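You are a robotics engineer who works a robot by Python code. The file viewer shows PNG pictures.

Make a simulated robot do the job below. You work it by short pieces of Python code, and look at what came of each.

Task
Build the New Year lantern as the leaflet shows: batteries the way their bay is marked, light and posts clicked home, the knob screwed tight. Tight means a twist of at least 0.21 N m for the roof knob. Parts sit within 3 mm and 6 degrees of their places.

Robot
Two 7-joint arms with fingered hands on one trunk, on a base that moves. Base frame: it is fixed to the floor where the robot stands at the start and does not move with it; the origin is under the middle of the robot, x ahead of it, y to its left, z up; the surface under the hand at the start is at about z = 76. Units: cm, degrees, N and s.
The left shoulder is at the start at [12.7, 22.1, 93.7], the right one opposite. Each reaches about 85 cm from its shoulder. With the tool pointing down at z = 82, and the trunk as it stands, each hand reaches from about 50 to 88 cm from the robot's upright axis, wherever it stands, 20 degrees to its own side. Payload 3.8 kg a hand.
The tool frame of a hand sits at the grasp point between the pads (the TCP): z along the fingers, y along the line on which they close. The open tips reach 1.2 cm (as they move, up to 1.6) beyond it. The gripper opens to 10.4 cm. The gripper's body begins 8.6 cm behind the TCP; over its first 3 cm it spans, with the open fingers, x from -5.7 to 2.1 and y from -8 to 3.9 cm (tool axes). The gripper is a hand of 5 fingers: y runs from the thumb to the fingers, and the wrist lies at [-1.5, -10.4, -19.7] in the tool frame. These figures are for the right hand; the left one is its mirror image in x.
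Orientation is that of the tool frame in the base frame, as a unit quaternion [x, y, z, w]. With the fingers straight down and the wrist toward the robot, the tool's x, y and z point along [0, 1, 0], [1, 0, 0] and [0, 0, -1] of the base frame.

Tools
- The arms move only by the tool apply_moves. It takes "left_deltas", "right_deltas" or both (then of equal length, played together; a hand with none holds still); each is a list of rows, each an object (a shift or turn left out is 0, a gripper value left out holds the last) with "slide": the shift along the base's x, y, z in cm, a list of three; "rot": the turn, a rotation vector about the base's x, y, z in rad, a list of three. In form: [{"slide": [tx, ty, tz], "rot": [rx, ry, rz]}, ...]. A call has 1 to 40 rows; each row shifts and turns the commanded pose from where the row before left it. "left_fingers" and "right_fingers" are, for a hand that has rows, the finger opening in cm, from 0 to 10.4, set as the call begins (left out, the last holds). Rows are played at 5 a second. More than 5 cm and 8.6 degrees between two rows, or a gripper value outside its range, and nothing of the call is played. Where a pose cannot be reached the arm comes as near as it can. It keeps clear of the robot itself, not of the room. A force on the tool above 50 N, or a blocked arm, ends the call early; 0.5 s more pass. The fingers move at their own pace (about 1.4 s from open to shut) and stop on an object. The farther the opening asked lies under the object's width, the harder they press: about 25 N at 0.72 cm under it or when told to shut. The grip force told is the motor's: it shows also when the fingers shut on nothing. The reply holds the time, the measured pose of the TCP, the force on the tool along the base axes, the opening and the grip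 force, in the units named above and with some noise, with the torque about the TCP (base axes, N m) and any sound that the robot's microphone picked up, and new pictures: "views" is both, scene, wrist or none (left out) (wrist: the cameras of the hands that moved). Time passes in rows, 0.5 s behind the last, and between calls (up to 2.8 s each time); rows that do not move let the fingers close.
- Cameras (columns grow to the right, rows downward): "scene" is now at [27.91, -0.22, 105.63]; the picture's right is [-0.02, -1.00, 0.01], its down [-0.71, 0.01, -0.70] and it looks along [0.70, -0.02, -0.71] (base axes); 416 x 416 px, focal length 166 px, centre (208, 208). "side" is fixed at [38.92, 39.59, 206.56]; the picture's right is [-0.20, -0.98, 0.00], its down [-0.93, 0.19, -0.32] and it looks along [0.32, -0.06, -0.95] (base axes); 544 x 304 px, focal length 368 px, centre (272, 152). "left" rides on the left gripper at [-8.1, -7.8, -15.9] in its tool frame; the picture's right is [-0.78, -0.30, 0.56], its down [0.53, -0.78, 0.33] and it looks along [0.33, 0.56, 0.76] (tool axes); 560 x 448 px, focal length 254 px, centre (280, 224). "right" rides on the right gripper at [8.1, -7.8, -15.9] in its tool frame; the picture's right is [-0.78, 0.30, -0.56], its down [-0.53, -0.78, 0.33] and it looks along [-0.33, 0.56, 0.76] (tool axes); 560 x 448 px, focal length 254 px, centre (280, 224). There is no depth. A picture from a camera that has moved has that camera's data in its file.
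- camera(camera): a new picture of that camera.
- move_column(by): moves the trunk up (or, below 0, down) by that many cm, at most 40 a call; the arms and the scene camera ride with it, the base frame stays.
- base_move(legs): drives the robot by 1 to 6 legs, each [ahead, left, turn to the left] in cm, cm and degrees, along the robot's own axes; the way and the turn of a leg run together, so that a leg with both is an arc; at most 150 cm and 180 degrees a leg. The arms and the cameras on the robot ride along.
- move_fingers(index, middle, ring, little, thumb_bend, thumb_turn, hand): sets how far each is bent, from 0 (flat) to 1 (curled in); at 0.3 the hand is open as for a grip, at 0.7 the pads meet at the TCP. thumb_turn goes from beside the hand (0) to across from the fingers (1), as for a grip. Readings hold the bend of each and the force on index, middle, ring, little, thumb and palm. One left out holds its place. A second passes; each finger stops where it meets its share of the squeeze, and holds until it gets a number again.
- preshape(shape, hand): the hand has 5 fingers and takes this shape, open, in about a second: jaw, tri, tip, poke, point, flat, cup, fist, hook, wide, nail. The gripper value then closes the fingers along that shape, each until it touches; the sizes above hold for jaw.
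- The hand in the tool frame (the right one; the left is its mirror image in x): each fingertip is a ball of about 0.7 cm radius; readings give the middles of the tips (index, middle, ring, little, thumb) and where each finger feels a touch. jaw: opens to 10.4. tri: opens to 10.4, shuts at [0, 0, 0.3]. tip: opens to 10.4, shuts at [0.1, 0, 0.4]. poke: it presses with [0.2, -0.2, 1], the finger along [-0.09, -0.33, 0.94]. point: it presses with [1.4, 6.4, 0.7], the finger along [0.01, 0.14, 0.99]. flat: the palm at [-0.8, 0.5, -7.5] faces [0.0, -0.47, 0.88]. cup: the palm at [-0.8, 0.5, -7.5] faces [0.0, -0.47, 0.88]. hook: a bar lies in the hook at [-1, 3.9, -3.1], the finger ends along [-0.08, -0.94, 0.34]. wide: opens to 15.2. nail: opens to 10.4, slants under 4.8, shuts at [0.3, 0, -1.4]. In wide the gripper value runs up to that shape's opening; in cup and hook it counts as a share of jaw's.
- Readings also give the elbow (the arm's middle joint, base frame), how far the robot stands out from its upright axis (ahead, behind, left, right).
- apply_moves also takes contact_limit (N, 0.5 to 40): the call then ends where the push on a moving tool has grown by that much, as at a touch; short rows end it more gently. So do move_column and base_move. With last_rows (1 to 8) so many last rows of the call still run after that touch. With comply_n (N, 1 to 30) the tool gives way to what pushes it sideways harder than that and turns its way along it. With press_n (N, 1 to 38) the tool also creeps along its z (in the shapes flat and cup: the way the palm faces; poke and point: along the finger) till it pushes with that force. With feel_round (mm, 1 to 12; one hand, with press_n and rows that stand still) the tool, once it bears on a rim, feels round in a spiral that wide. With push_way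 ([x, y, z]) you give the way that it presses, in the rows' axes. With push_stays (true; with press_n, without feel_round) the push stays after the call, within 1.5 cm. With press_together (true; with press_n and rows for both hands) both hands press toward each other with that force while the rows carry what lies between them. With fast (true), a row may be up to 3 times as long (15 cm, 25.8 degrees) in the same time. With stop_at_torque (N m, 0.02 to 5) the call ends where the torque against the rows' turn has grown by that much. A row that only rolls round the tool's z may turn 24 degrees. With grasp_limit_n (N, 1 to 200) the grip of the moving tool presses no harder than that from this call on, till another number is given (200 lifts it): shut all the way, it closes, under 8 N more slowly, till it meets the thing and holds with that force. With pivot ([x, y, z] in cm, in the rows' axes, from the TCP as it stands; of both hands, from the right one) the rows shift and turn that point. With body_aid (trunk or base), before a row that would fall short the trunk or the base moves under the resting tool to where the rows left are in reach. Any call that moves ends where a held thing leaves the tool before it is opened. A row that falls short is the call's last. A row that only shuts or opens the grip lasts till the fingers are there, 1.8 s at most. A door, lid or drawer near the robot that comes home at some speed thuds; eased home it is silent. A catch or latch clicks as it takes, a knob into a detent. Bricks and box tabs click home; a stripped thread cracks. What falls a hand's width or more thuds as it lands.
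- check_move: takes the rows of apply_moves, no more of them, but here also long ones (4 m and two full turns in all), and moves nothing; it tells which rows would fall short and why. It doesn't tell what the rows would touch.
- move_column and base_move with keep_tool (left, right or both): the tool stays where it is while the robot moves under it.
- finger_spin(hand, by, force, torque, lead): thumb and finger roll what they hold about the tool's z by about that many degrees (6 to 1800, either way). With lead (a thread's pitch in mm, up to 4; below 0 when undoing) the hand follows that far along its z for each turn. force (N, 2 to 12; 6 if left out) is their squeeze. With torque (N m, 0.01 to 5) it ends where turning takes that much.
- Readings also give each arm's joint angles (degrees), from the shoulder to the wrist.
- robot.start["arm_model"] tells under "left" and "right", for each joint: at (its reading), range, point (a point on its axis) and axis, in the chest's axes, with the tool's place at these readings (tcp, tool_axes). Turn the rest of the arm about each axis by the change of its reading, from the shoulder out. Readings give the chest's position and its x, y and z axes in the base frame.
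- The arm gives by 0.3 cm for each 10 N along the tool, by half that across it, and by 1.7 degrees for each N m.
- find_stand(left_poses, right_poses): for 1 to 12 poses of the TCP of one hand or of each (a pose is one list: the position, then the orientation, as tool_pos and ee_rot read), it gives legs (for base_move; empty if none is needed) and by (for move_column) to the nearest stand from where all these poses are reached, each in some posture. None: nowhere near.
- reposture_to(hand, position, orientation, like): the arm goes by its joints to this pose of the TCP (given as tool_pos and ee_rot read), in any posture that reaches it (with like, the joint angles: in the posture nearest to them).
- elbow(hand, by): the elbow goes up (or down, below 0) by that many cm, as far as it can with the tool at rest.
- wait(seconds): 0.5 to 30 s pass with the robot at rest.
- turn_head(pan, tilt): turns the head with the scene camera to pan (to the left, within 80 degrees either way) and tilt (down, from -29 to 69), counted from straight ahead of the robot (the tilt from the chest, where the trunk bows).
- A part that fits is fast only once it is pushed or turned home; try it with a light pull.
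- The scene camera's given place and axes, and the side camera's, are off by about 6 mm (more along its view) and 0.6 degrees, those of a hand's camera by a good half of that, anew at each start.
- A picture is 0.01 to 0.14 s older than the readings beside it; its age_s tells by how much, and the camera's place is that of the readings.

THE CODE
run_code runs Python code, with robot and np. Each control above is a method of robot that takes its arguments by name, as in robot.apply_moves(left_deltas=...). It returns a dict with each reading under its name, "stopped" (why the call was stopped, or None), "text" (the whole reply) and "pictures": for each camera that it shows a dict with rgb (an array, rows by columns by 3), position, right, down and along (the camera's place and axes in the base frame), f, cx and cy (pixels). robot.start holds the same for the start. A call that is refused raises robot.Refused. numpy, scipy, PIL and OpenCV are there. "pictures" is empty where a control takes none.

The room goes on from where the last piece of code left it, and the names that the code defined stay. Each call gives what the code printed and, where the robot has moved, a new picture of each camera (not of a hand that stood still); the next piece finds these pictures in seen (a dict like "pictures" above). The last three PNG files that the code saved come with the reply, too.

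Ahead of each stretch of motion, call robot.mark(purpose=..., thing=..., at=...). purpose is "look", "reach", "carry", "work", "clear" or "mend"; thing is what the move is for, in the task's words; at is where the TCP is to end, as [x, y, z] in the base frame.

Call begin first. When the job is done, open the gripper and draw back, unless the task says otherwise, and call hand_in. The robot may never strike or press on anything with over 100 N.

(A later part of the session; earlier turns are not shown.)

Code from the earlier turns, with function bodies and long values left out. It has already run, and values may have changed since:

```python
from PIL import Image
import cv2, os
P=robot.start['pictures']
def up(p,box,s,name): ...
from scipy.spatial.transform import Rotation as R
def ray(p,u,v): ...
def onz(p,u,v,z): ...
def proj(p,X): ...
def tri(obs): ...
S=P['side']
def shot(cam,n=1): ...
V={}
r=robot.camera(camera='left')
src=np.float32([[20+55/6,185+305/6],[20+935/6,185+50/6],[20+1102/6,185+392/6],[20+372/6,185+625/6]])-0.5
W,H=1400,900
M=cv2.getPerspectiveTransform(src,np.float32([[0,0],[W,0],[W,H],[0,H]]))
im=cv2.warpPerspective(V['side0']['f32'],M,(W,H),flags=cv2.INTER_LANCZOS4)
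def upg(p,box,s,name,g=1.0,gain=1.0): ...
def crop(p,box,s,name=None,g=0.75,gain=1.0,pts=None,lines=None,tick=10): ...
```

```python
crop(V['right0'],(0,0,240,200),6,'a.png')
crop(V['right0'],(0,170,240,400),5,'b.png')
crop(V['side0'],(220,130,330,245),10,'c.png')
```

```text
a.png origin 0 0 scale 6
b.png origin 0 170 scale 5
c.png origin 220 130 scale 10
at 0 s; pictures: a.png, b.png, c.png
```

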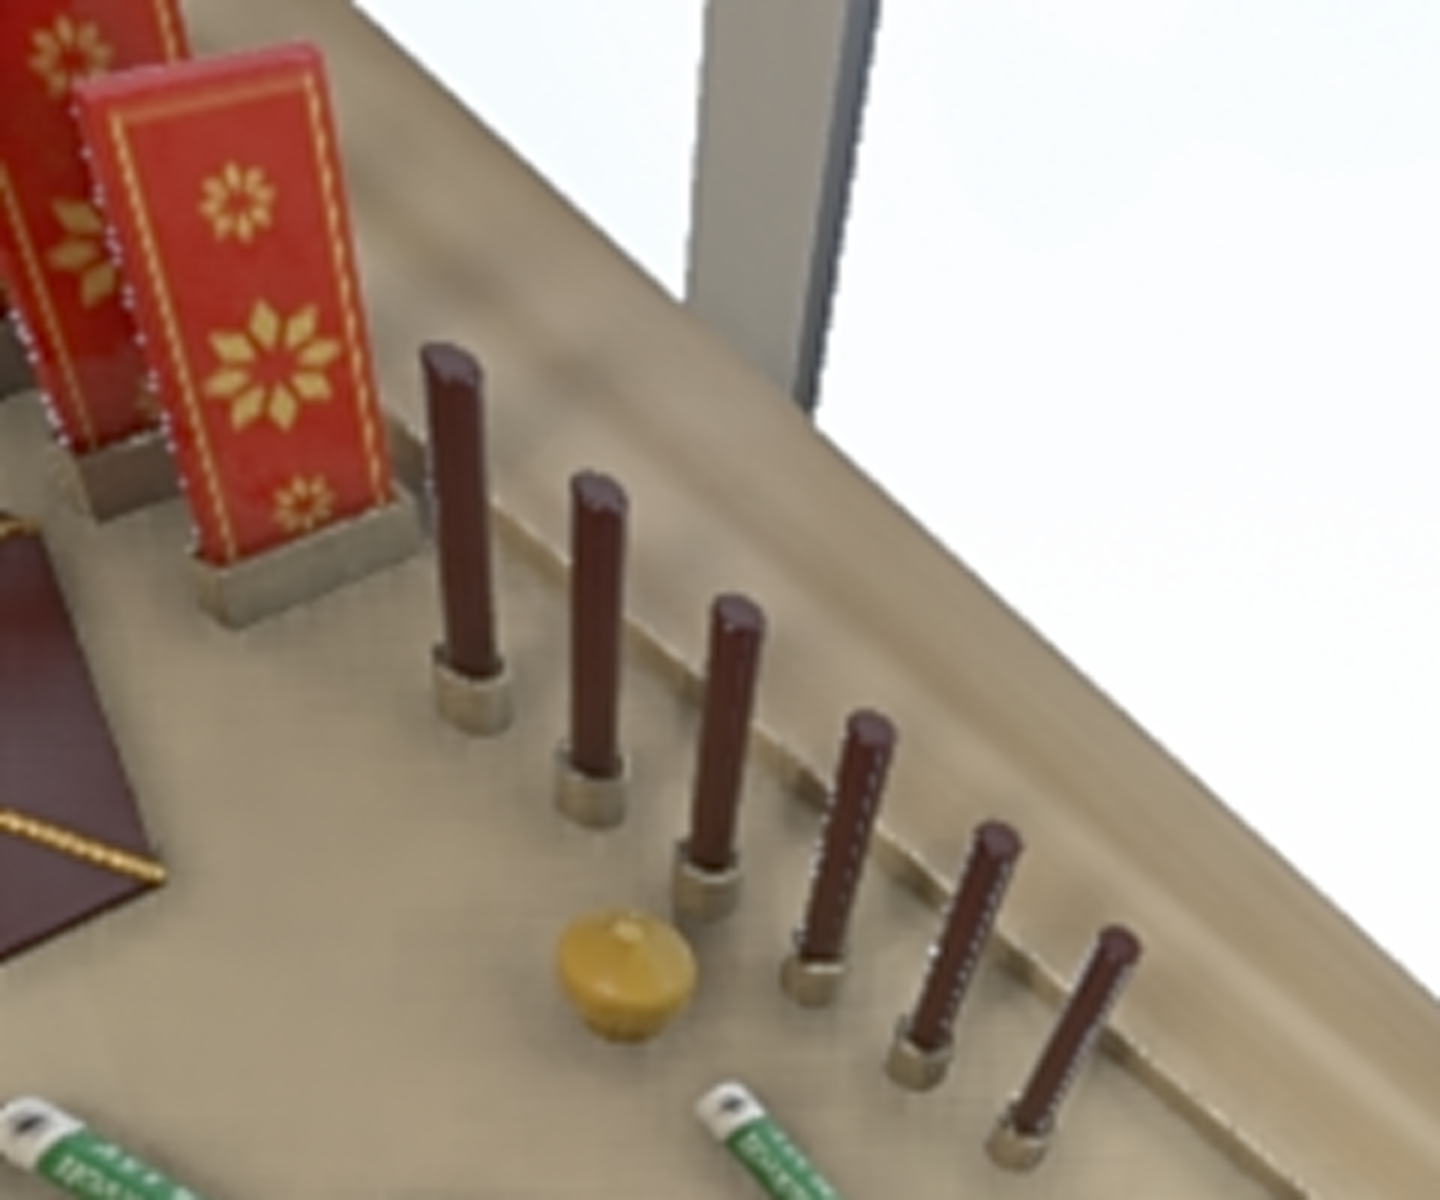

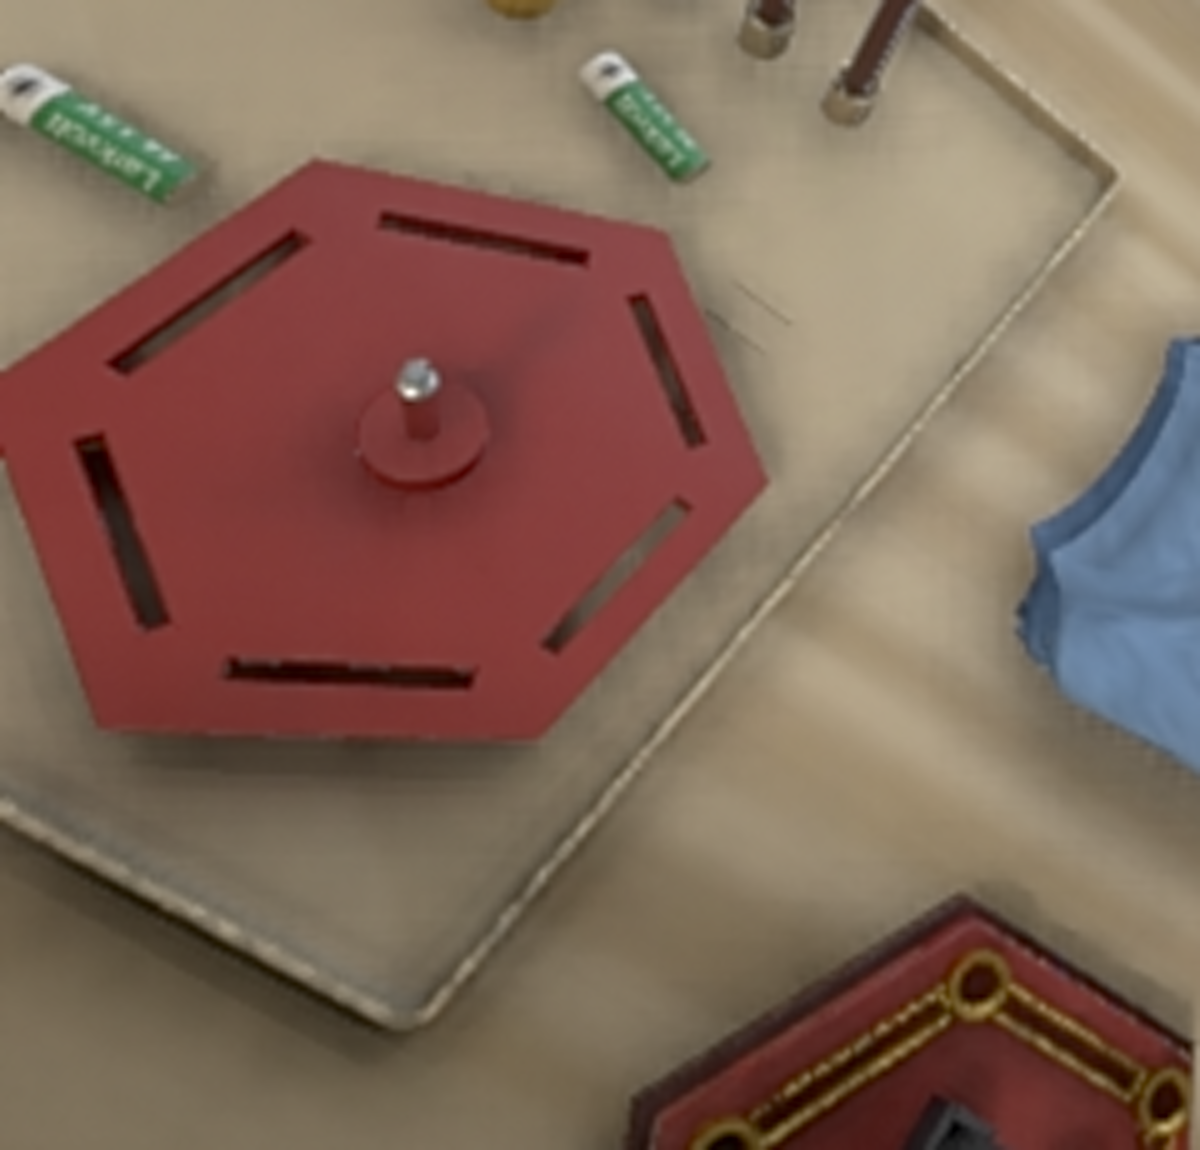

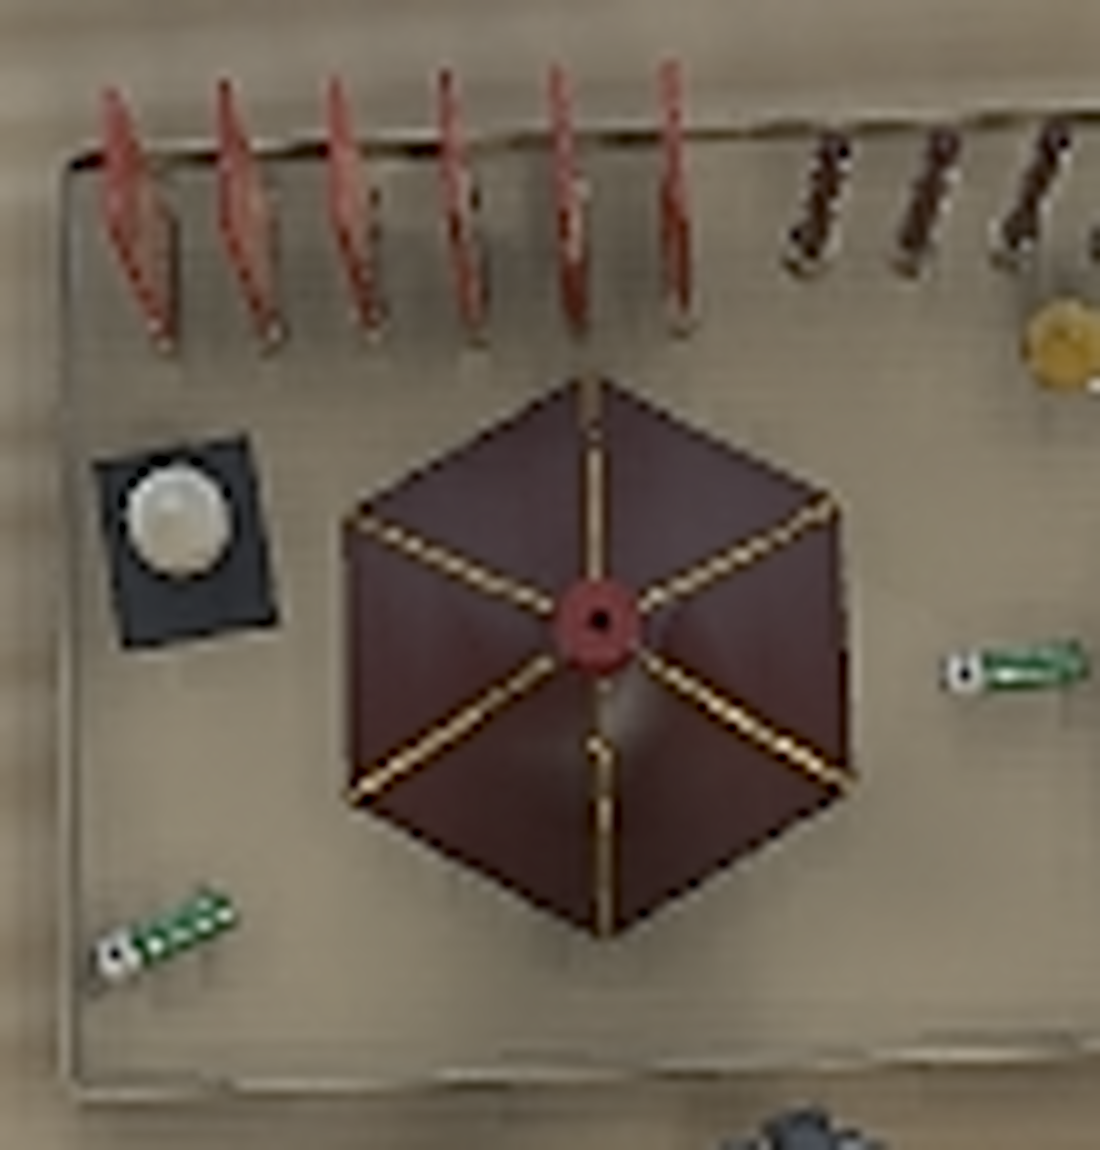

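```python
from scipy.optimize import least_squares
OBS=[]  # (view, name, u, v, sigma)
def add(view,org,s,d,sig=0.5):
    for k,(X,Y) in d.items(): OBS.append((view,k,org[0]+X/s,org[1]+Y/s,sig))
add('side0',(290,130),8,dict(T0=(508,362),T1=(692,455),T2=(722,655),T3=(553,778),T4=(358,675),T5=(337,475),stud=(562,532),P1=(106,115),P2=(195,110),P3=(285,108),P4=(372,104),P5=(459,101),P6=(546,99),b2p=(212,538),b3p=(383,297),S0=(1066,627),S1=(1238,620),S2=(1352,768),S3=(1297,925),S4=(1122,933),S5=(1001,778),trFR=(686,76),trNR=(797,803),knob=(298,268)))
add('side0',(220,130),10,dict(R0=(590,370),R1=(838,500),R2=(855,785),R3=(605,942),R4=(350,800),R5=(345,517),Rh=(598,620),Lfr=(246,434),Lnr=(280,625),Lnl=(125,651),N6f=(670,58),N5f=(557,63),N4f=(445,68),N3f=(335,75),N2f=(224,80),N1f=(110,87)))
add('scene0',(40,100),7,dict(T0=(1065,540),T1=(1240,630),T2=(1212,805),T3=(935,888),T4=(745,752),T5=(838,592),stud=(985,512),P1=(660,173),P2=(747,176),P3=(835,181),P4=(924,187),P5=(1015,192),P6=(1106,198),R0=(522,455),R1=(657,542),R2=(525,703),R3=(203,772),R4=(88,645),Rh=(332,493),b2p=(665,630),trFR=(1320,405),trNR=(1272,993),knob=(872,415),Lfr=(258,458),Lnr=(165,548),Lnl=(28,548),N6n=(478,127),N6f=(548,90),N5f=(463,85),N4f=(380,79),N3f=(297,74),N2f=(216,70),N1f=(137,65),N1n=(47,102)))
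add('scene0',(245,205),9,dict(S0=(323,95),S1=(652,132),S2=(952,396),S3=(888,686),S4=(443,626),S5=(195,303)))
add('left0',(240,0),4,dict(T0=(703,266),T1=(1005,184),T2=(1184,342),T3=(965,595),T4=(643,620),T5=(552,457),stud=(799,228),P1=(148,237),P2=(221,178),P3=(299,112),P4=(384,41),R0=(158,565),R1=(328,543),R2=(386,714),R3=(227,901),R5=(38,718),Rh=(135,668),b2p=(440,587),b3p=(550,310),knob=(440,310),N6n=(20,318),N6f=(14,253)))
add('left0',(160,0),3,dict(N1n=(47,420),N1f=(49,368)))
add('right0',(0,170),5,dict(T5=(315,158),T0=(667,232),T1=(768,482),T2=(541,740),T3=(100,728),stud=(418,375),b2p=(22,88),b3p=(610,68),trFR=(1117,178),trNR=(410,1026)))
add('right0',(0,0),6,dict(P1=(451,364),P2=(599,492),P3=(738,613),P4=(871,730),P5=(998,840),P6=(1119,945),R1=(166,878),knob=(628,928),N6n=(82,85),N6f=(316,45)))
add('right0',(115,340),9,dict(S0=(727,238),S1=(1062,448),S5=(263,553)))
CAMS=['side','scene','left','right']
CE={c:np.zeros(6) for c in CAMS}
def cor(p,e=None,e2=None):
    if e is None: e=CE[p['cam']]
    Rm=np.stack([p['right'],p['down'],p['along']],1); U,_,Vt=np.linalg.svd(Rm); Rm=U@Vt
    if e2 is not None: e=e+e2
    q=dict(p); q['position']=np.array(p['position'])+Rm@e[:3]; R2=Rm@R.from_rotvec(np.radians(e[3:])).as_matrix()
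    q['right'],q['down'],q['along']=R2.T
    return q
PT={}
def BA(extra=None,verbose=True,vs=(0.03,0.05)):
    names=sorted({o[1] for o in OBS if sum(1 for q in OBS if q[1]==o[1])>=2 or o[1] in FIX})
    views=sorted({o[0] for o in OBS})
    ob=[o for o in OBS if o[1] in names]
    free=[n for n in names if n not in FIX]
    X0=[PT[n] if n in PT else tri([(cor(V[o[0]]),o[2],o[3]) for o in ob if o[1]==n])[0] for n in free]
    x0=np.concatenate([np.concatenate([CE[c] for c in CAMS]),np.zeros(6*len(views)),np.ravel(X0)])
    nv=len(views)
    byv={v:[o for o in ob if o[0]==v] for v in views}
    def unpack(x):
        ce={c:x[6*i:6*i+6] for i,c in enumerate(CAMS)}
        ve={v:x[24+6*i:30+6*i] for i,v in enumerate(views)}
        pts=dict(zip(free,x[24+6*nv:].reshape(-1,3))); pts.update(FIX)
        return ce,ve,pts
    def f(x,det=False):
        ce,ve,pts=unpack(x);res=[];dd=[]
        for v in views:
            if not byv[v]: continue
            p=cor(V[v],ce[V[v]['cam']],ve[v])
            e=proj(p,np.array([pts[o[1]] for o in byv[v]]))-np.array([o[2:4] for o in byv[v]])
            res.append((e/np.array([o[4] for o in byv[v]])[:,None]).ravel())
            if det: dd+= [(v,o[1],ee) for o,ee in zip(byv[v],e)]
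        if det: return dd
        for c in CAMS:
            k=0.55 if c in('left','right') else 1
            res.append(ce[c]/(k*np.array([.35,.35,.6,.4,.4,.4])))
        for v in views: res.append(ve[v]/np.array([vs[0]]*3+[vs[1]]*3))
        if extra: res.append(np.ravel(extra(pts)))
        return np.concatenate(res)
    s=least_squares(f,x0,loss='soft_l1',f_scale=2)
    ce,ve,pts=unpack(s.x); CE.update(ce); PT.update(pts); VE.update(ve)
    if verbose:
        for c in CAMS: print(c,CE[c])
        dd=f(s.x,True); print('rms',np.sqrt(np.mean([d[2]**2 for d in dd])))
        print('bad',[(d[0],d[1],d[2]) for d in dd if np.linalg.norm(d[2])>1.2])
    return s
FIX={};VE={}
def extra(p):
    r=[]
    for grp,sg in (([f'T{i}' for i in range(6)],.03),([f'P{i}' for i in range(1,7)],.03),([f'S{i}' for i in range(6)],.02),([f'R{i}' for i in range(6)],.05),(['trFR','trNR'],.05)):
        z=np.array([p[n][2] for n in grp]); r+=list((z-z.mean())/sg)
    return r
s=BA(extra)
for k in sorted(PT): print(k,PT[k])
```

```text
side [-0.07 -0.08 -0.83  0.2  -0.15 -0.12]
scene [-0.38  0.07 -0.63 -0.07 -0.11 -0.07]
left [ 0.35 -0.25 -0.2   0.16  0.08 -0.19]
right [-0.24 -0.09 -0.04 -0.35 -0.16  0.08]
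rms 0.2536905063497341
bad [('side0', 'trNR', array([0.19, 1.3 ]))]
Lfr [76.93 42.52 76.4 ]
Lnl [69.67 48.3  76.47]
Lnr [69.61 42.57 76.42]
N1f [85.71 44.6  90.65]
N1n [81.   45.65 90.39]
N2f [85.14 40.84 90.66]
N3f [84.59 37.09 90.66]
N4f [84.13 33.37 90.59]
N5f [83.56 29.61 90.54]
N6f [82.97 25.84 90.58]
N6n [78.25 26.85 90.47]
P1 [79.52 20.67 88.47]
P2 [78.94 16.92 88.46]
P3 [78.34 13.17 88.47]
P4 [77.74  9.4  88.47]
P5 [77.16  5.66 88.47]
P6 [76.56  1.91 88.46]
R0 [76.75 29.71 76.57]
R1 [70.03 21.69 76.54]
R2 [59.62 23.56 76.54]
R3 [56.11 33.45 76.54]
R4 [62.84 41.39 76.56]
R5 [73.13 39.55 76.56]
Rh [66.45 31.58 81.17]
S0 [ 51.26 -16.38  79.34]
S1 [ 50.08 -23.8   79.34]
S2 [ 42.94 -26.53  79.34]
S3 [ 37.23 -21.79  79.34]
S4 [ 38.41 -14.34  79.34]
S5 [ 45.43 -11.65  79.34]
T0 [68.01  3.9  77.79]
T1 [62.15 -3.25 77.79]
T2 [53.   -1.8  77.79]
T3 [49.62  6.89 77.78]
T4 [55.48 14.05 77.79]
T5 [64.63 12.6  77.79]
b2p [62.75 18.9  77.46]
b3p [72.24  8.54 77.36]
knob [73.6  12.47 80.29]
stud [58.87  5.39 85.35]
trFR [79.66 -8.25 77.61]
trNR [45.92 -3.15 77.61]
at 0 s; pictures: none, as the robot has not moved
```

```python
R0=R.from_quat([0.70710678,0.70710678,0,0])
def ori(yaw,tx=0,ty=0):
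    # yaw about base z, then lean about tool x, tool y (deg)
    return R.from_euler('z',yaw,degrees=True)*R0*R.from_euler('XY',[tx,ty],degrees=True)
def pose(p,o): return list(map(float,p))+list(map(float,o.as_quat()))
st=robot.start
cur={'left':(np.array(st['left_tool_pos']),R.from_quat(st['left_ee_rot'])),'right':(np.array(st['right_tool_pos']),R.from_quat(st['right_ee_rot']))}
def longrows(hand,wps,start=None):
    p,o=start or cur[hand]; rows=[]
    for (q,oo) in wps:
        q=np.array(q,float); rows.append({'slide':list(map(float,q-p)),'rot':list(map(float,(oo*o.inv()).as_rotvec()))}); p,o=q,oo
    return rows
for sgn in (1,-1):
    w=[((62,16.8,90),ori(-10)),((62,16.8,77.2),ori(-10)),((62,16.8,92),ori(-10))]
    for k in range(1,7): w.append((np.array([62,16.8,92])+(np.array([44.2,-19,92])-[62,16.8,92])*k/6,ori(-10+sgn*30*k)))
    w.append(((44.2,-19,80),ori(-10+sgn*180)))
    for h in ('right','left'):
        r=robot.check_move(**{h+'_deltas':longrows(h,w)}); print(h,sgn,r['text'],'\n')
```

```text
right 1 right hand would fall short: row 6, 7, 8, 9, 10 (row 6: joint 7 at its end (1 is at the shoulder); short by 3.8 cm and 17.0 degrees; another posture of the arm reaches the last pose; with body_aid the robot looks for a place from which the rows are in reach)
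right fingertips at the last pose, as now bent (base frame): [[38.4, -18.6, 79.7], [38.6, -16.9, 79.6], [38.9, -15.3, 80.0], [39.3, -13.8, 81.9], [50.0, -20.0, 79.8]] 

left 1 left hand would fall short: row 6, 7, 8, 9, 10 (row 6: the arm would meet the other arm; short by 2.7 cm and 13.0 degrees; no clear posture reaches the last pose from here; it does with the base 10.0 cm ahead and 0.0 to the left; it does with the tool turned by [-3.0, -15.0, 0.0] degrees about the base axes; with body_aid the robot looks for a place from which the rows are in reach)
left fingertips at the last pose, as now bent (base frame): [[38.5, -17.4, 79.7], [38.1, -19.1, 79.6], [37.7, -20.8, 80.0], [37.8, -22.3, 81.9], [49.9, -20.1, 79.8]] 

right -1 every row is in reach
right fingertips at the last pose, as now bent (base frame): [[38.4, -18.6, 79.7], [38.6, -16.9, 79.6], [38.9, -15.3, 80.0], [39.3, -13.8, 81.9], [50.0, -20.0, 79.8]] 

left -1 left hand would fall short: row 8, 9, 10 (row 8: the arm would meet the other arm; short by 3.6 cm and 16.0 degrees; no clear posture reaches the last pose from here; it does with the base 10.0 cm ahead and 0.0 to the left; it does with the tool turned by [-3.0, -15.0, 0.0] degrees about the base axes; with body_aid the robot looks for a place from which the rows are in reach)
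left fingertips at the last pose, as now bent (base frame): [[38.5, -17.4, 79.7], [38.1, -19.1, 79.6], [37.7, -20.8, 80.0], [37.8, -22.3, 81.9], [49.9, -20.1, 79.8]]
at 0 s; pictures: scene, side
```

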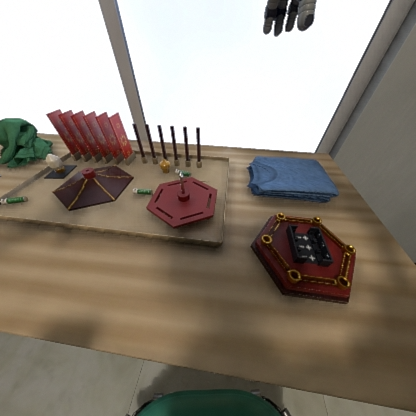

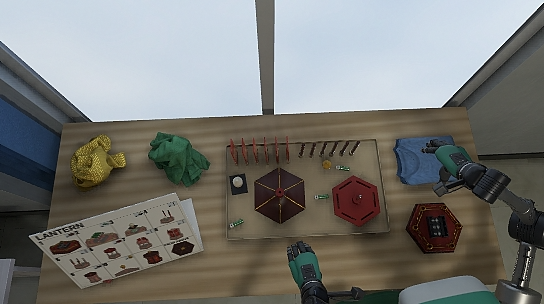

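```python
AM=robot.start['arm_model']
def rotm(a,t):
    K=np.array([[0,-a[2],a[1]],[a[2],0,-a[0]],[-a[1],a[0],0]]); return np.eye(3)+np.sin(t)*K+(1-np.cos(t))*K@K
ARM={}
for h in AM:
    m=AM[h]; ax=np.array(m['axis']); ax/=np.linalg.norm(ax,axis=1)[:,None]
    ARM[h]=dict(at=np.radians(m['at']),rng=np.radians(m['range']),pt=np.array(m['point']),ax=ax,tcp=np.array(m['tcp']),Rt=np.array(m['tool_axes']).T)
def fk(h,q):
    m=ARM[h]; Rr=np.eye(3); t=np.zeros(3); P_=[];A_=[]
    for i in range(7):
        P_.append(Rr@m['pt'][i]+t); A_.append(Rr@m['ax'][i])
        Ri=rotm(m['ax'][i],q[i]-m['at'][i]); t=t+Rr@(m['pt'][i]-Ri@m['pt'][i]); Rr=Rr@Ri
    return Rr@m['tcp']+t,Rr@m['Rt'],np.array(P_),np.array(A_)
def chest(x=0,y=0,hd=0,cx=8.96,cz=95.32,pitch=24.54):
    Rz=R.from_euler('z',hd,degrees=True)
    return np.array([x,y,0])+Rz.apply([cx,0,cz]),(Rz*R.from_euler('y',pitch,degrees=True)).as_matrix()
def ik(h,p,o,ch,q0,it=60,marg=3):
    c,Rc=ch; pt=Rc.T@(np.array(p)-c); Rt=Rc.T@o.as_matrix(); q=q0.copy(); m=ARM[h]
    lo=m['rng'][:,0]+np.radians(marg);hi=m['rng'][:,1]-np.radians(marg)
    for k in range(it):
        x,Rx,P_,A_=fk(h,q)
        e=np.concatenate([(pt-x)/30,R.from_matrix(Rt@Rx.T).as_rotvec()])
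        if np.linalg.norm(e)<2e-3: return q,True
        J=np.vstack([np.cross(A_,x-P_).T/30,A_.T]); w=np.ones(7)
        for _ in range(3):
            Jw=J*w; dq=w*(Jw.T@np.linalg.solve(Jw@Jw.T+2e-3*np.eye(6),e))
            bad=((q<=lo+1e-6)&(dq<0))|((q>=hi-1e-6)&(dq>0))
            if not bad.any(): break
            w[bad]=0
        n=np.abs(dq).max(); 
        if n>.3: dq*=.3/n
        q=np.clip(q+dq,lo,hi)
    return q,False
for h in ARM:
    x,Rx,P_,A_=fk(h,ARM[h]['at']); print(h,np.linalg.norm(P_[3]-P_[1]),np.linalg.norm(P_[5]-P_[3]),Rx.T@(P_[5]-x),Rx.T@A_[6])
    q=ARM[h]['at'].copy(); best=0
    for a in range(2,60,2):
        q[3]=np.radians(a); x,Rx,P_,A_=fk(h,q); d=np.linalg.norm(P_[5]-P_[1]); best=max(best,d)
    print(best)
def yawscan(h,p,ch,tx=0,ty=0):
    # continuous yaw range from a seed posture at yaw 0
    out=[]
    q,ok=ik(h,p,ori(0,tx,ty),ch,ARM[h]['at'],200)
    for sg in (-1,1):
        qq=q.copy(); s=''
        for y in range(0,271,15):
            qq,ok=ik(h,p,ori(sg*y,tx,ty),ch,qq); s+='#' if ok else '.'
        out.append(s)
    return out[0][::-1][:-1]+'|'+out[1][0]+'|'+out[1][1:]
T=dict(b1=(58.9,48.1,77.2),b2=(62.2,16.8,77.2),b3=(70.9,6.6,77.2),light=(73.3,45.4,81),P1=(79.5,20.7,88),P6=(76.6,1.9,88),N1=(83.3,45.1,90),N1up=(83.3,45.1,94),N6=(80.6,26.3,90),roof=(66.4,31.6,80.5),lan=(44.2,-19,80),lanP=(44.2,-19,92),lanN=(44.2,-19,106))
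for stand in [(0,0,0),(12,10,-9),(16,30,-9),(14,25,15)]:
    print(stand)
    for n,p in T.items(): print(f'{n:6s}',yawscan('left',p,chest(*stand)),'   ',yawscan('right',p,chest(*stand)))
```

```text
left 29.354544792927722 32.92972213669591 [  1.5  -10.45 -19.73] [ 0.  -0.6 -0.8]
62.282209060842995
right 29.35739940798571 32.92609451483731 [ -1.51 -10.44 -19.72] [0.  0.6 0.8]
62.281457115598286
(0, 0, 0)
b1     ...........#######|#|##########........     ..................|.|..................
b2     .......###########|#|#########.........     ##..............##|#|###...............
b3     ............######|#|#####.............     ...............###|#|##................
light  ................##|#|######............     ..................|.|..................
P1     ................##|#|###...............     ..................|.|..................
P6     ...............###|#|##................     .................#|#|#.................
N1     ..................|.|..................     ..................|.|..................
N1up   ..................|.|..................     ..................|.|..................
N6     .................#|#|###...............     ..................|.|..................
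roof   ...........#######|#|########..........     ..................|.|..................
lan    .......###########|#|##................     ###############...|.|..................
lanP   ........##########|#|##................     ######.........###|#|###...............
lanN   ..........########|#|#.................     ###..............#|#|###...............
(12, 10, -9)
b1     .....##...########|#|#..##.............     ..................|.|..................
b2     ..###############.|#|#######...........     ######........####|#|####..##..........
b3     ....##############|#|########..........     #####.......######|#|###...............
light  .........#########|#|#########.........     ..................|.|..................
P1     ..........########|#|#######...........     ..................|#|##................
P6     ..........########|#|#####.............     ##...........#####|#|##................
N1     .............#####|#|#######...........     ..................|.|..................
N1up   ..............####|#|#######...........     ..................|.|..................
N6     ..........########|#|#######...........     ..................|.|..................
roof   ....##############|#|########..........     #.................|.|.###..............
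lan    .......###########|.|..................     ###########.......|.|..................
lanP   .......###########|.|..................     #####.............|.|..................
lanN   ..................|.|..................     ##................|#|###...............
(16, 30, -9)
b1     ..############....|.|..................     ####..............|#|#####.............
b2     ..################|#|######............     ##################|#|###...............
b3     .........#########|#|##................     ##################|#|##................
light  ....##############|#|########..........     ##................|#|###...............
P1     .........#########|#|#####.............     ##..........######|#|##................
P6     ............######|#|..................     ###.......########|#|#.................
N1     ..........########|#|#######...........     ..................|.|..................
N1up   ..........########|#|######............     ..................|.|..................
N6     .........#########|#|#####.............     ..............####|#|##................
roof   ..################|#|#######...........     ########...#######|#|####..............
lan    ..................|.|..................     ###########.......|.|.......#####......
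lanP   ..................|.|..................     ####...###########|.|........###.......
lanN   ..................|.|..................     ...........#######|.|..................
(14, 25, 15)
b1     ....##############|#|########..........     #########.....####|#|#####...#.........
b2     ........##########|#|##................     ################..|.|..................
b3     ..............##..|.|..................     ##################|#|##................
light  .........#########|#|########..........     #####.........####|#|####..............
P1     ..............####|#|#.................     #####......#######|#|###...............
P6     ..................|.|..................     ..##.........#####|#|#...........####..
N1     ..............####|#|####..............     #...............##|#|###...............
N1up   ...............###|#|####..............     .................#|#|###...............
N6     ..............####|#|##................     ####........######|#|###...............
roof   .......###########|#|########..........     .#################|#|####..............
lan    ..................|.|..................     #########.........|.|........######....
lanP   ..................|.|..................     ..................|.|.......######.##..
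lanN   ..................|.|..................     ...............###|.|..........######..
at 0 s; pictures: none, as the robot has not moved
```

```python
for h in ARM:
    x,Rx,P_,A_=fk(h,np.zeros(7)); print(h,'\n',np.hstack([P_,A_]),x,'\n',Rx)
r=robot.find_stand(left_poses=[pose((83.3,45.1,94),ori(78)),pose((44.2,-19,106),ori(51)),pose((44.2,-19,106),ori(-9)),pose((44.2,-19,106),ori(-69))]); print(r['text'])
r=robot.find_stand(right_poses=[pose((83.3,45.1,94),ori(-102)),pose((44.2,-19,106),ori(-129)),pose((44.2,-19,106),ori(-9)),pose((44.2,-19,106),ori(-69))]); print(r['text'])
r=robot.find_stand(right_poses=[pose((83.3,45.1,94),ori(78)),pose((44.2,-19,106),ori(51)),pose((44.2,-19,106),ori(-9)),pose((44.2,-19,106),ori(-69))]); print(r['text'])
r=robot.find_stand(right_poses=[pose((58.9,48.1,77),ori(14)),pose((44.2,-19,80),ori(171))]); print(r['text'])
r=robot.find_stand(left_poses=[pose((58.9,48.1,77),ori(14)),pose((44.2,-19,80),ori(171))]); print(r['text'])
r=robot.find_stand(left_poses=[pose((58.9,48.1,77),ori(194)),pose((44.2,-19,80),ori(-9))]); print(r['text'])
print(onz(cor(V['scene0']),0,330,76),onz(cor(V['scene0']),416,395,76))
```

```text
left 
 [[  3.96  15.2    0.01   0.    -1.    -0.  ]
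 [  3.97  22.1    0.01   1.    -0.     0.  ]
 [  3.96  22.11  -8.75  -0.    -0.     1.  ]
 [  6.93  22.11 -29.19   0.    -1.    -0.  ]
 [  3.98  22.1  -39.69  -0.    -0.     1.  ]
 [  3.99  22.1  -61.99   0.    -1.    -0.  ]
 [  3.99  22.11 -67.49  -0.    -0.     1.  ]] [  0.46  20.61 -84.04] 
 [[ 0.   0.8 -0.6]
 [ 1.   0.   0. ]
 [ 0.  -0.6 -0.8]]
right 
 [[  3.96 -15.21   0.01   0.    -1.    -0.  ]
 [  3.96 -22.12   0.01  -1.     0.    -0.  ]
 [  3.97 -22.12  -8.75   0.     0.    -1.  ]
 [  6.94 -22.12 -29.2    0.    -1.    -0.  ]
 [  3.99 -22.12 -39.69   0.     0.    -1.  ]
 [  4.   -22.12 -61.99   0.    -1.    -0.  ]
 [  4.   -22.12 -67.5    0.     0.    -1.  ]] [  0.47 -20.61 -84.03] 
 [[-0.   0.8 -0.6]
 [ 1.   0.  -0. ]
 [-0.  -0.6 -0.8]]
legs: [[7.5, 0.0, 0.0], [0.0, 0.0, -30.0]]
by: 10.0
legs: [[15.0, 30.0, 0.0], [0.0, 0.0, 60.0]]
by: 10.0
legs: [[15.0, 37.5, 0.0], [0.0, 0.0, 30.0]]
by: 10.0
legs: [[7.5, 30.0, 0.0]]
by: 0.0
legs: [[7.5, -7.5, 0.0]]
by: 0.0
legs: [[7.5, 7.5, 0.0], [0.0, 0.0, -15.0]]
by: 0.0
[32.33 30.18 76.  ] [ 24.94 -25.3   76.  ]
at 0 s; pictures: scene, side
```

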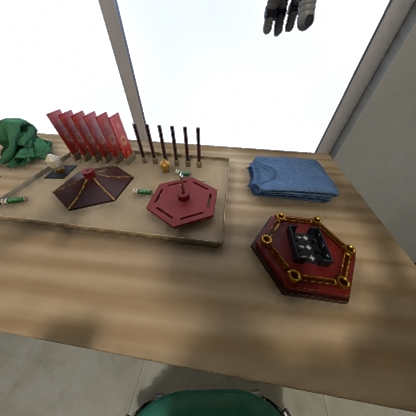

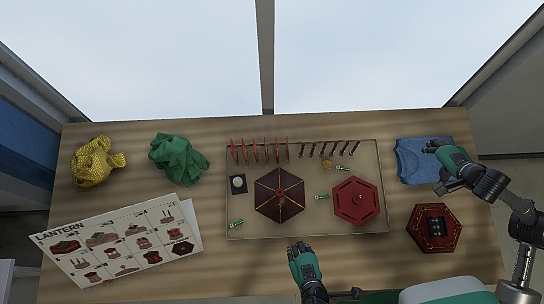

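```python
Z0={h:fk(h,np.zeros(7)) for h in ARM}
def Ry_(t): return R.from_euler('y',t).as_matrix()
PHI=np.radians(np.arange(0,360,5))
def segd(a,b,c):
    ab=b-a; t=np.clip(np.sum((c-a)*ab,-1)/np.sum(ab*ab,-1),0,1); return np.linalg.norm(a+ab*t[...,None]-c,axis=-1)
def aik(h,p,o,ch,wb=None,zmin=83):
    # returns margin (deg) per swivel, joint angles, elbow
    s=1 if h=='left' else -1
    if wb is None: wb=-1 if h=='left' else 1
    c,Rc=ch; pt=Rc.T@(np.array(p,float)-c); Rt=Rc.T@o.as_matrix()
    x0,Rt0,P0,_=Z0[h]; S_=P0[1]; Rh=Rt@Rt0.T; W=pt-Rh@(x0-P0[5]); d=W-S_; L=np.linalg.norm(d)
    e=P0[3]-S_; f=P0[5]-P0[3]; e[1]=f[1]=0
    le,lf=np.linalg.norm(e),np.linalg.norm(f)
    cs=(L*L-le*le-lf*lf)/(2*le*lf)
    if abs(cs)>=1: return np.full(len(PHI),-99.),None,None
    a0=np.arctan2(e[0],-e[2])-np.arctan2(f[0],-f[2]); q4=np.arccos(cs)+a0
    w=e+Ry_(-q4)@f; w/=np.linalg.norm(w); dh=d/L
    n0=np.array([0,1.,0]); A=np.stack([w,n0,np.cross(w,n0)],1)
    n1=np.cross(dh,[0,0,1.]); n1/=np.linalg.norm(n1); B=np.stack([dh,n1,np.cross(dh,n1)],1)
    R03=R.from_rotvec(PHI[:,None]*dh).as_matrix()@(B@A.T)
    eu=R.from_matrix(R03).as_euler('YXZ'); wrap=lambda a:(a+np.pi)%(2*np.pi)-np.pi
    qa=np.stack([-eu[:,0],s*eu[:,1],s*eu[:,2]],1); qb=np.stack([wrap(-eu[:,0]+np.pi),wrap(np.pi-s*eu[:,1]),wrap(s*eu[:,2]+np.pi)],1)
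    rg=ARM[h]['rng']; mg=lambda q,r:np.min(np.minimum(q-r[:,0],r[:,1]-q),1)
    q13=np.where((mg(qa,rg[:3])>=mg(qb,rg[:3]))[:,None],qa,qb)
    Rw=np.transpose(R03@Ry_(-q4),(0,2,1))@Rh
    ew=R.from_matrix(Rw).as_euler('ZYZ')
    if wb<0: q57=np.stack([s*ew[:,0],-ew[:,1],s*ew[:,2]],1)
    else: q57=np.stack([wrap(s*ew[:,0]+np.pi),ew[:,1],wrap(s*ew[:,2]+np.pi)],1)
    q=np.hstack([q13,np.full((len(PHI),1),q4),q57]); m=np.degrees(mg(q,rg))
    m=np.minimum(m,(62.2-L)*8)
    E=S_+R03@e; Eb=E@Rc.T+c
    Wn=np.broadcast_to(W,E.shape); head=np.array([5,0,19.])
    cam=pt+Rt@np.array([-s*8.1,-7.8,-17.])
    clr=np.minimum(segd(E,Wn,head)-16,min(segd(W,pt,head)-17,np.linalg.norm(cam-head)-14))
    for zz in (0,-10,-20,-30):
        tc=np.array([0,0,zz]); clr=np.minimum(clr,np.minimum(segd(E,Wn,tc)-19,min(segd(W,pt,tc)-18,np.linalg.norm(cam-tc)-17)))
    clr=np.minimum(clr,Eb[:,2]-zmin)
    m=np.minimum(m,clr*4)
    return m,np.degrees(q),Eb
def ys(h,p,ch,tx=0,ty=0,wb=None):
    s=''
    for y in range(-270,181,15):
        m=aik(h,p,ori(y,tx,ty),ch,wb)[0].max(); c='.' if m<0 else ('+' if m<8 else '#')
        s+=('|'+c+'|') if y==0 else c
    return s
for h in ARM:
    m,q,E=aik(h,cur[h][0],cur[h][1],chest(),zmin=0); i=np.argmin(np.linalg.norm(E-robot.start[h+'_elbow'],axis=1)); print(q[i],robot.start[h+'_joint angles'],m[i])
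for stand,kw in [((0,0,0),{}),((7.5,0,-30),dict(cz=105)),((10,10,-25),dict(cz=105)),((10,10,-25),{})]:
    print(stand,kw)
    for n,p in T.items(): print(f'{n:6s}',ys('left',p,chest(*stand,**kw)),'   ',ys('right',p,chest(*stand,**kw)))
```

```text
[  69.34   83.19   10.02  134.56   97.85 -107.43   45.63] [70.5, 82.0, 9.4, 134.7, 97.5, -108.7, 46.0] 7.570410648113439
[ 136.57   26.93  -58.85   83.55 -107.21  111.86 -130.26] [135.3, 26.2, -56.8, 83.6, -108.7, 113.1, -130.7] 3.1378726218193336
(0, 0, 0) {}
b1     ######.....+######|#|###########.     ..................|.|............
b2     ###+.+++##########|#|########+.++     #+..............+#|#|######+.....
b3     ............######|#|#####.......     ...............+##|#|##+##.......
light  #...............##|#|######......     ..................|.|............
P1     ................##|#|###.........     ..................|.|............
P6     ...............###|#|##..........     .................#|#|#.+.........
N1     ..................|.|............     ..................|.|............
N1up   ..................|.|............     ..................|.|............
N6     .................#|#|##+.........     ..................|.|............
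roof   ###+.......+######|#|########+...     ..................|.|............
lan    .......+##########|#|#+..........     ##############++..|.|..+#########
lanP   .......+########++|.|............     #####++.....++###+|+|+#########++
lanN   ..........#####++.|.|............     ###+..........++##|#|########+...
(7.5, 0, -30) {'cz': 105}
b1     ##################|#|############     ..................|.|............
b2     #+++############++|.|..++##+++###     ..................|.|............
b3     #+++##############|#|######+++###     ..................|.|............
light  ######.......#####|#|###########.     ..................|.|............
P1     #####+..++########|#|##########+.     ..................|.|............
P6     #++#++++##########|#|######++#+++     ..................|.|............
N1     ##..............##|#|#######.....     ..................|.|............
N1up   ##..............##|#|#######.....     ..................|.|............
N6     ####+.....+#######|#|#########+..     ..................|.|............
roof   ##################|#|############     ..................|.|............
lan    ############++.+++|#|#+++########     #################+|+|++##########
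lanP   ############++....|.|..+.+#######     ##########++......|.|+++#########
lanN   ...++#####+.......|.|........++##     ####++............|.|....#####++.
(10, 10, -25) {'cz': 105}
b1     ##################|#|#++++#######     ..................|.|............
b2     .+############++..|.|.++#+.+#####     #+................|+|###+##+.....
b3     ++++##############|#|#####++++###     +...............+#|#|##+##+......
light  ##################|#|############     ..................|.|............
P1     #++##+++##########|#|######++##++     ..................|.|............
P6     #+++..+###########|#|######+++..+     ................+#|#|#+#+........
N1     ####.........#####|#|#########...     ..................|.|............
N1up   ####.........#####|#|#########...     ..................|.|............
N6     ##+#++..+#########|#|#######+#++.     ..................|.|............
roof   ##+++############+|+|+++####+++##     ..................|.|............
lan    +++###############|#|#++..+++####     #############++...|.|.++#########
lanP   +++##########++.++|+|++++.+++####     ############++.+..|.|++##########
lanN   .....+####+.++....|.|..........+#     ###++...........++|+|+#######++..
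(10, 10, -25) {}
b1     ##################|#|+++++#######     ..................|.|............
b2     +.+###########++..|.|..+##+.+####     #+................|+|###+##+.....
b3     #+.++#############|#|######+.++##     +...............+#|#|#####+......
light  #######+++########|#|############     ..................|.|............
P1     ++++.....+########|#|#####++++...     ..................|.|............
P6     +.......+#########|#|#####+......     .................+|#|#+#.........
N1     ###+.........+####|#|########+...     ..................|.|............
N1up   ###...........####|#|########....     ..................|.|............
N6     ++#+......+#######|#|#####++#+...     ..................|.|............
roof   ###++#############|+|+++#####++##     ..................|.|............
lan    +++###########++++|+|++++.+++####     #############++...|.|.+##########
lanP   ....+#####+.......|.|.........+##     #####+++...+......|.|+#########++
lanN   ......+########++.|.|...........+     ##+...........+###|#|#######+....
at 0 s; pictures: none, as the robot has not moved
```

```python
LAST={k:v for k,v in robot.start.items() if k!='pictures'}
YAW={'left':0.,'right':0.}
def upd(r):
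    LAST.update({k:v for k,v in r.items() if k!='pictures'})
    for h in YAW:
        if h+'_ee_rot' in r: YAW[h]=state(h)[3]
    return r
def state(h):
    o=R.from_quat(LAST[h+'_ee_rot'])
    # o = Rz(yaw) R0 Rx(tx) Ry(ty);  R0^-1 Rz(yaw) R0 = Rz(-yaw)
    e=(R0.inv()*o).as_euler('ZXY',degrees=True); y=-e[0]; y+=360*np.round((YAW[h]-y)/360)
    return np.array(list(LAST[h+'_tool_pos'])+[y,e[1],e[2]])
def W6(w):
    w=list(w); return np.array(w+[0]*(6-len(w)),float)
def dense(ws,rad=4.0):
    ws=[W6(w) for w in ws]; sc=np.array([1,1,1,.56,.56,.56])
    ln=lambda a,b:max(np.linalg.norm((a-b)[:3]),np.linalg.norm((a-b)[3:])*.56)
    pts=[ws[0]]
    for i in range(1,len(ws)-1):
        a,b,c=ws[i-1:i+2]; la,lc=max(ln(a,b),1e-6),max(ln(b,c),1e-6)
        rr=rad[i-1] if hasattr(rad,'__len__') else rad
        p=b+(a-b)*min(rr/la,.5); q=b+(c-b)*min(rr/lc,.5)
        pts+=list(np.linspace(pts[-1],p,12)[1:])
        for t in np.linspace(0,1,12)[1:]: pts.append((1-t)**2*p+2*t*(1-t)*b+t*t*q)
    pts+=list(np.linspace(pts[-1],ws[-1],12)[1:]); pts=np.array(pts)
    s=np.concatenate([[0],np.cumsum([ln(a,b)+1e-9 for a,b in zip(pts[:-1],pts[1:])])])
    return pts,s
def plan(ws,v=4.2,acc=1.3,rad=4.0,n=None):
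    pts,s=dense(ws,rad); L=s[-1]
    for N in range(n or 1,200):
        k=np.arange(N)+.5; sp=np.minimum(v,np.minimum(k*acc+.1,(N-k)*acc*.8+.1))
        if sp.sum()>=L: break
    ss=np.concatenate([[0],np.cumsum(sp)])*L/sp.sum()
    return np.stack([np.interp(ss,s,pts[:,j]) for j in range(6)],1)
def torows(T_):
    rows=[]
    for a,b in zip(T_[:-1],T_[1:]):
        rows.append({'slide':[float(x) for x in b[:3]-a[:3]],'rot':[float(x) for x in (ori(*b[3:])*ori(*a[3:]).inv()).as_rotvec()]})
    return rows
def brief(r,hs=('left','right')):
    for h in hs:
        print(h,state(h),'F',LAST[h+'_contact_force'],'T',LAST[h+'_torque'],'w',LAST[h+'_grip_width'],'g',LAST[h+'_grip_force'],'ff',LAST[h+'_finger forces'],'\n   q',LAST[h+'_joint angles'],'elb',LAST[h+'_elbow'])
    known=set(robot.start.keys())
    ex={k:v for k,v in r.items() if k not in known}
    print('t',r.get('time'),'stopped',r.get('stopped'),ex if ex else '')
def go(h,ws,fingers=None,v=4.2,acc=1.3,rad=4.0,check=True,start=None,quiet=False,hold=0,**kw):
    T_=plan([state(h) if start is None else start]+list(ws),v,acc,rad); rows=torows(T_)+[{'slide':[0,0,0]}]*hold
    if check and len(rows)<=40:
        c=robot.check_move(**{h+'_deltas':rows})
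        if 'every row is in reach' not in c['text']: raise RuntimeError(c['text'])
    for i in range(0,len(rows),40):
        a={h+'_deltas':rows[i:i+40]}
        if fingers is not None: a[h+'_fingers']=float(fingers)
        YAW[h]=T_[min(i+40,len(T_)-1),3]
        r=upd(robot.apply_moves(**a,**kw))
        if r['stopped']: break
    if not quiet: brief(r,(h,))
    return r
def chk(h,ws,rad=4.0,v=4.2):
    T_=plan([state(h)]+list(ws),v,99,rad)
    if len(T_)>41:
        pts,s=dense([state(h)]+list(ws),rad); ss=np.linspace(0,s[-1],41); T_=np.stack([np.interp(ss,s,pts[:,j]) for j in range(6)],1)
    t=robot.check_move(**{h+'_deltas':torows(T_)})['text']; import re
    m=re.search(r'row (\d+)',t)
    print(len(T_)-1,'rows:',t.split('\n')[0], T_[int(m.group(1))] if m else '')
def tips(h):
    o=R.from_quat(LAST[h+'_ee_rot']); return o.apply(np.array(LAST[h+'_fingertips']))+LAST[h+'_tool_pos']
print(state('left'),state('right'))
print(np.std([robot.camera(camera='right')['pictures']['right']['position'] for i in range(6)],0))
# battery and bay points
add('right0',(115,340),9,dict(BFL=(680,460),BFR=(945,618),Mf=(765,630),Mm=(682,785)))
add('scene0',(245,205),9,dict(BFL=(398,178),BFR=(660,200),BNR=(795,510),BNL=(472,478),Mf=(543,297),Mm=(572,380),Mn=(603,473)))
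add('side0',(290,130),8,dict(BFL=(1097,690),BFR=(1240,686),BNR=(1273,852),BNL=(1128,862),Mf=(1173,720),Mm=(1184,774),Mn=(1195,828)),1.0)
s=BA(extra)
LC=np.mean([PT[f'S{i}'] for i in range(6)],0); LA=np.mean([(np.degrees(np.arctan2(*(PT[f'S{i}']-LC)[1::-1]))+60*i+180)%360-180 for i in range(6)])-30
print(LC,LA)
def toL(p): return R.from_euler('z',-LA,degrees=True).apply(np.array(p)-[LC[0],LC[1],0])
def frL(p): return R.from_euler('z',LA,degrees=True).apply(np.array(p,float))+[LC[0],LC[1],0]
for k in ['BFL','BFR','BNR','BNL','Mf','Mm','Mn']+[f'S{i}' for i in range(6)]: print(k,toL(PT[k]))
def circ(c,ax,r,n=24):
    ax=np.array(ax,float);ax/=np.linalg.norm(ax); a=np.cross(ax,[0,0,1] if abs(ax[2])<.9 else [1,0,0]);a/=np.linalg.norm(a);b=np.cross(ax,a)
    t=np.linspace(0,2*np.pi,n+1); return np.array(c)+r*(np.outer(np.cos(t),a)+np.outer(np.sin(t),b))
def cyl(p,a,b,r):
    a=np.array(a,float);b=np.array(b,float); n=np.cross(b-a,a-p['position']); n/=np.linalg.norm(n)
    return [proj(p,circ(a,b-a,r)),proj(p,circ(b,b-a,r)),proj(p,[a+n*r,b+n*r]),proj(p,[a-n*r,b-n*r])]
for nm,(a,b) in dict(b2=((440,596),(538,537)),b3=((545,320),(655,268))).items():
    A_=onz(cor(V['left0']),240+a[0]/4,a[1]/4,76.9);B_=onz(cor(V['left0']),240+b[0]/4,b[1]/4,76.9); print(nm,(A_+B_)/2,np.linalg.norm(A_-B_),np.degrees(np.arctan2(*(A_-B_)[1::-1])))
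for nm,(a,b) in dict(b2=((8,90),(188,180)),b3=((600,68),(692,168))).items():
    A_=onz(cor(V['right0']),a[0]/5,170+a[1]/5,76.9);B_=onz(cor(V['right0']),b[0]/5,170+b[1]/5,76.9); print(nm,(A_+B_)/2,np.linalg.norm(A_-B_),np.degrees(np.arctan2(*(A_-B_)[1::-1])))
A_=onz(cor(V['side0']),220+9.8,130+96.5,76.9);B_=onz(cor(V['side0']),220+23.3,130+90.3,76.9); print('b1',(A_+B_)/2,np.linalg.norm(A_-B_),np.degrees(np.arctan2(*(A_-B_)[1::-1])))
```

```text
[40.1  29.42 96.44  0.    0.    0.  ] [ 58.43  -9.97 107.95  -0.16   0.     0.  ]
[0. 0. 0.]
side [-0.08 -0.09 -0.86  0.2  -0.15 -0.12]
scene [-0.39  0.05 -0.65 -0.09 -0.09 -0.08]
left [ 0.34 -0.25 -0.2   0.16  0.08 -0.2 ]
right [-0.25 -0.08 -0.03 -0.33 -0.16  0.09]
rms 0.25939217337776616
bad [('side0', 'trNR', array([0.16, 1.27]))]
[ 44.23 -19.09  79.35] -9.105486826237307
BFL [ 3.58  2.8  80.01]
BFR [ 3.59 -2.66 80.23]
BNR [-3.49 -3.08 79.84]
BNL [-3.68  2.83 79.81]
Mf [ 2.2  -0.72 78.12]
Mm [-0.04 -0.67 78.26]
Mn [-2.22 -0.68 78.25]
S0 [ 6.52  3.79 79.35]
S1 [ 6.53 -3.72 79.35]
S2 [-0.09 -7.57 79.35]
S3 [-6.48 -3.79 79.35]
S4 [-6.5   3.76 79.35]
S5 [ 0.02  7.54 79.34]
b2 [62.6  16.93 76.9 ] 4.394513226611007 83.08618396845385
b3 [71.53  6.73 76.9 ] 4.529788549787608 67.24441909804469
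b2 [62.68 17.03 76.9 ] 4.552260161513541 90.21257847677218
b3 [71.56  6.76 76.9 ] 4.511578286600012 70.48259964734136
b1 [59.37 48.49 76.9 ] 5.14997114518929 103.3557633190848
at 0 s; pictures: none, as the robot has not moved
```

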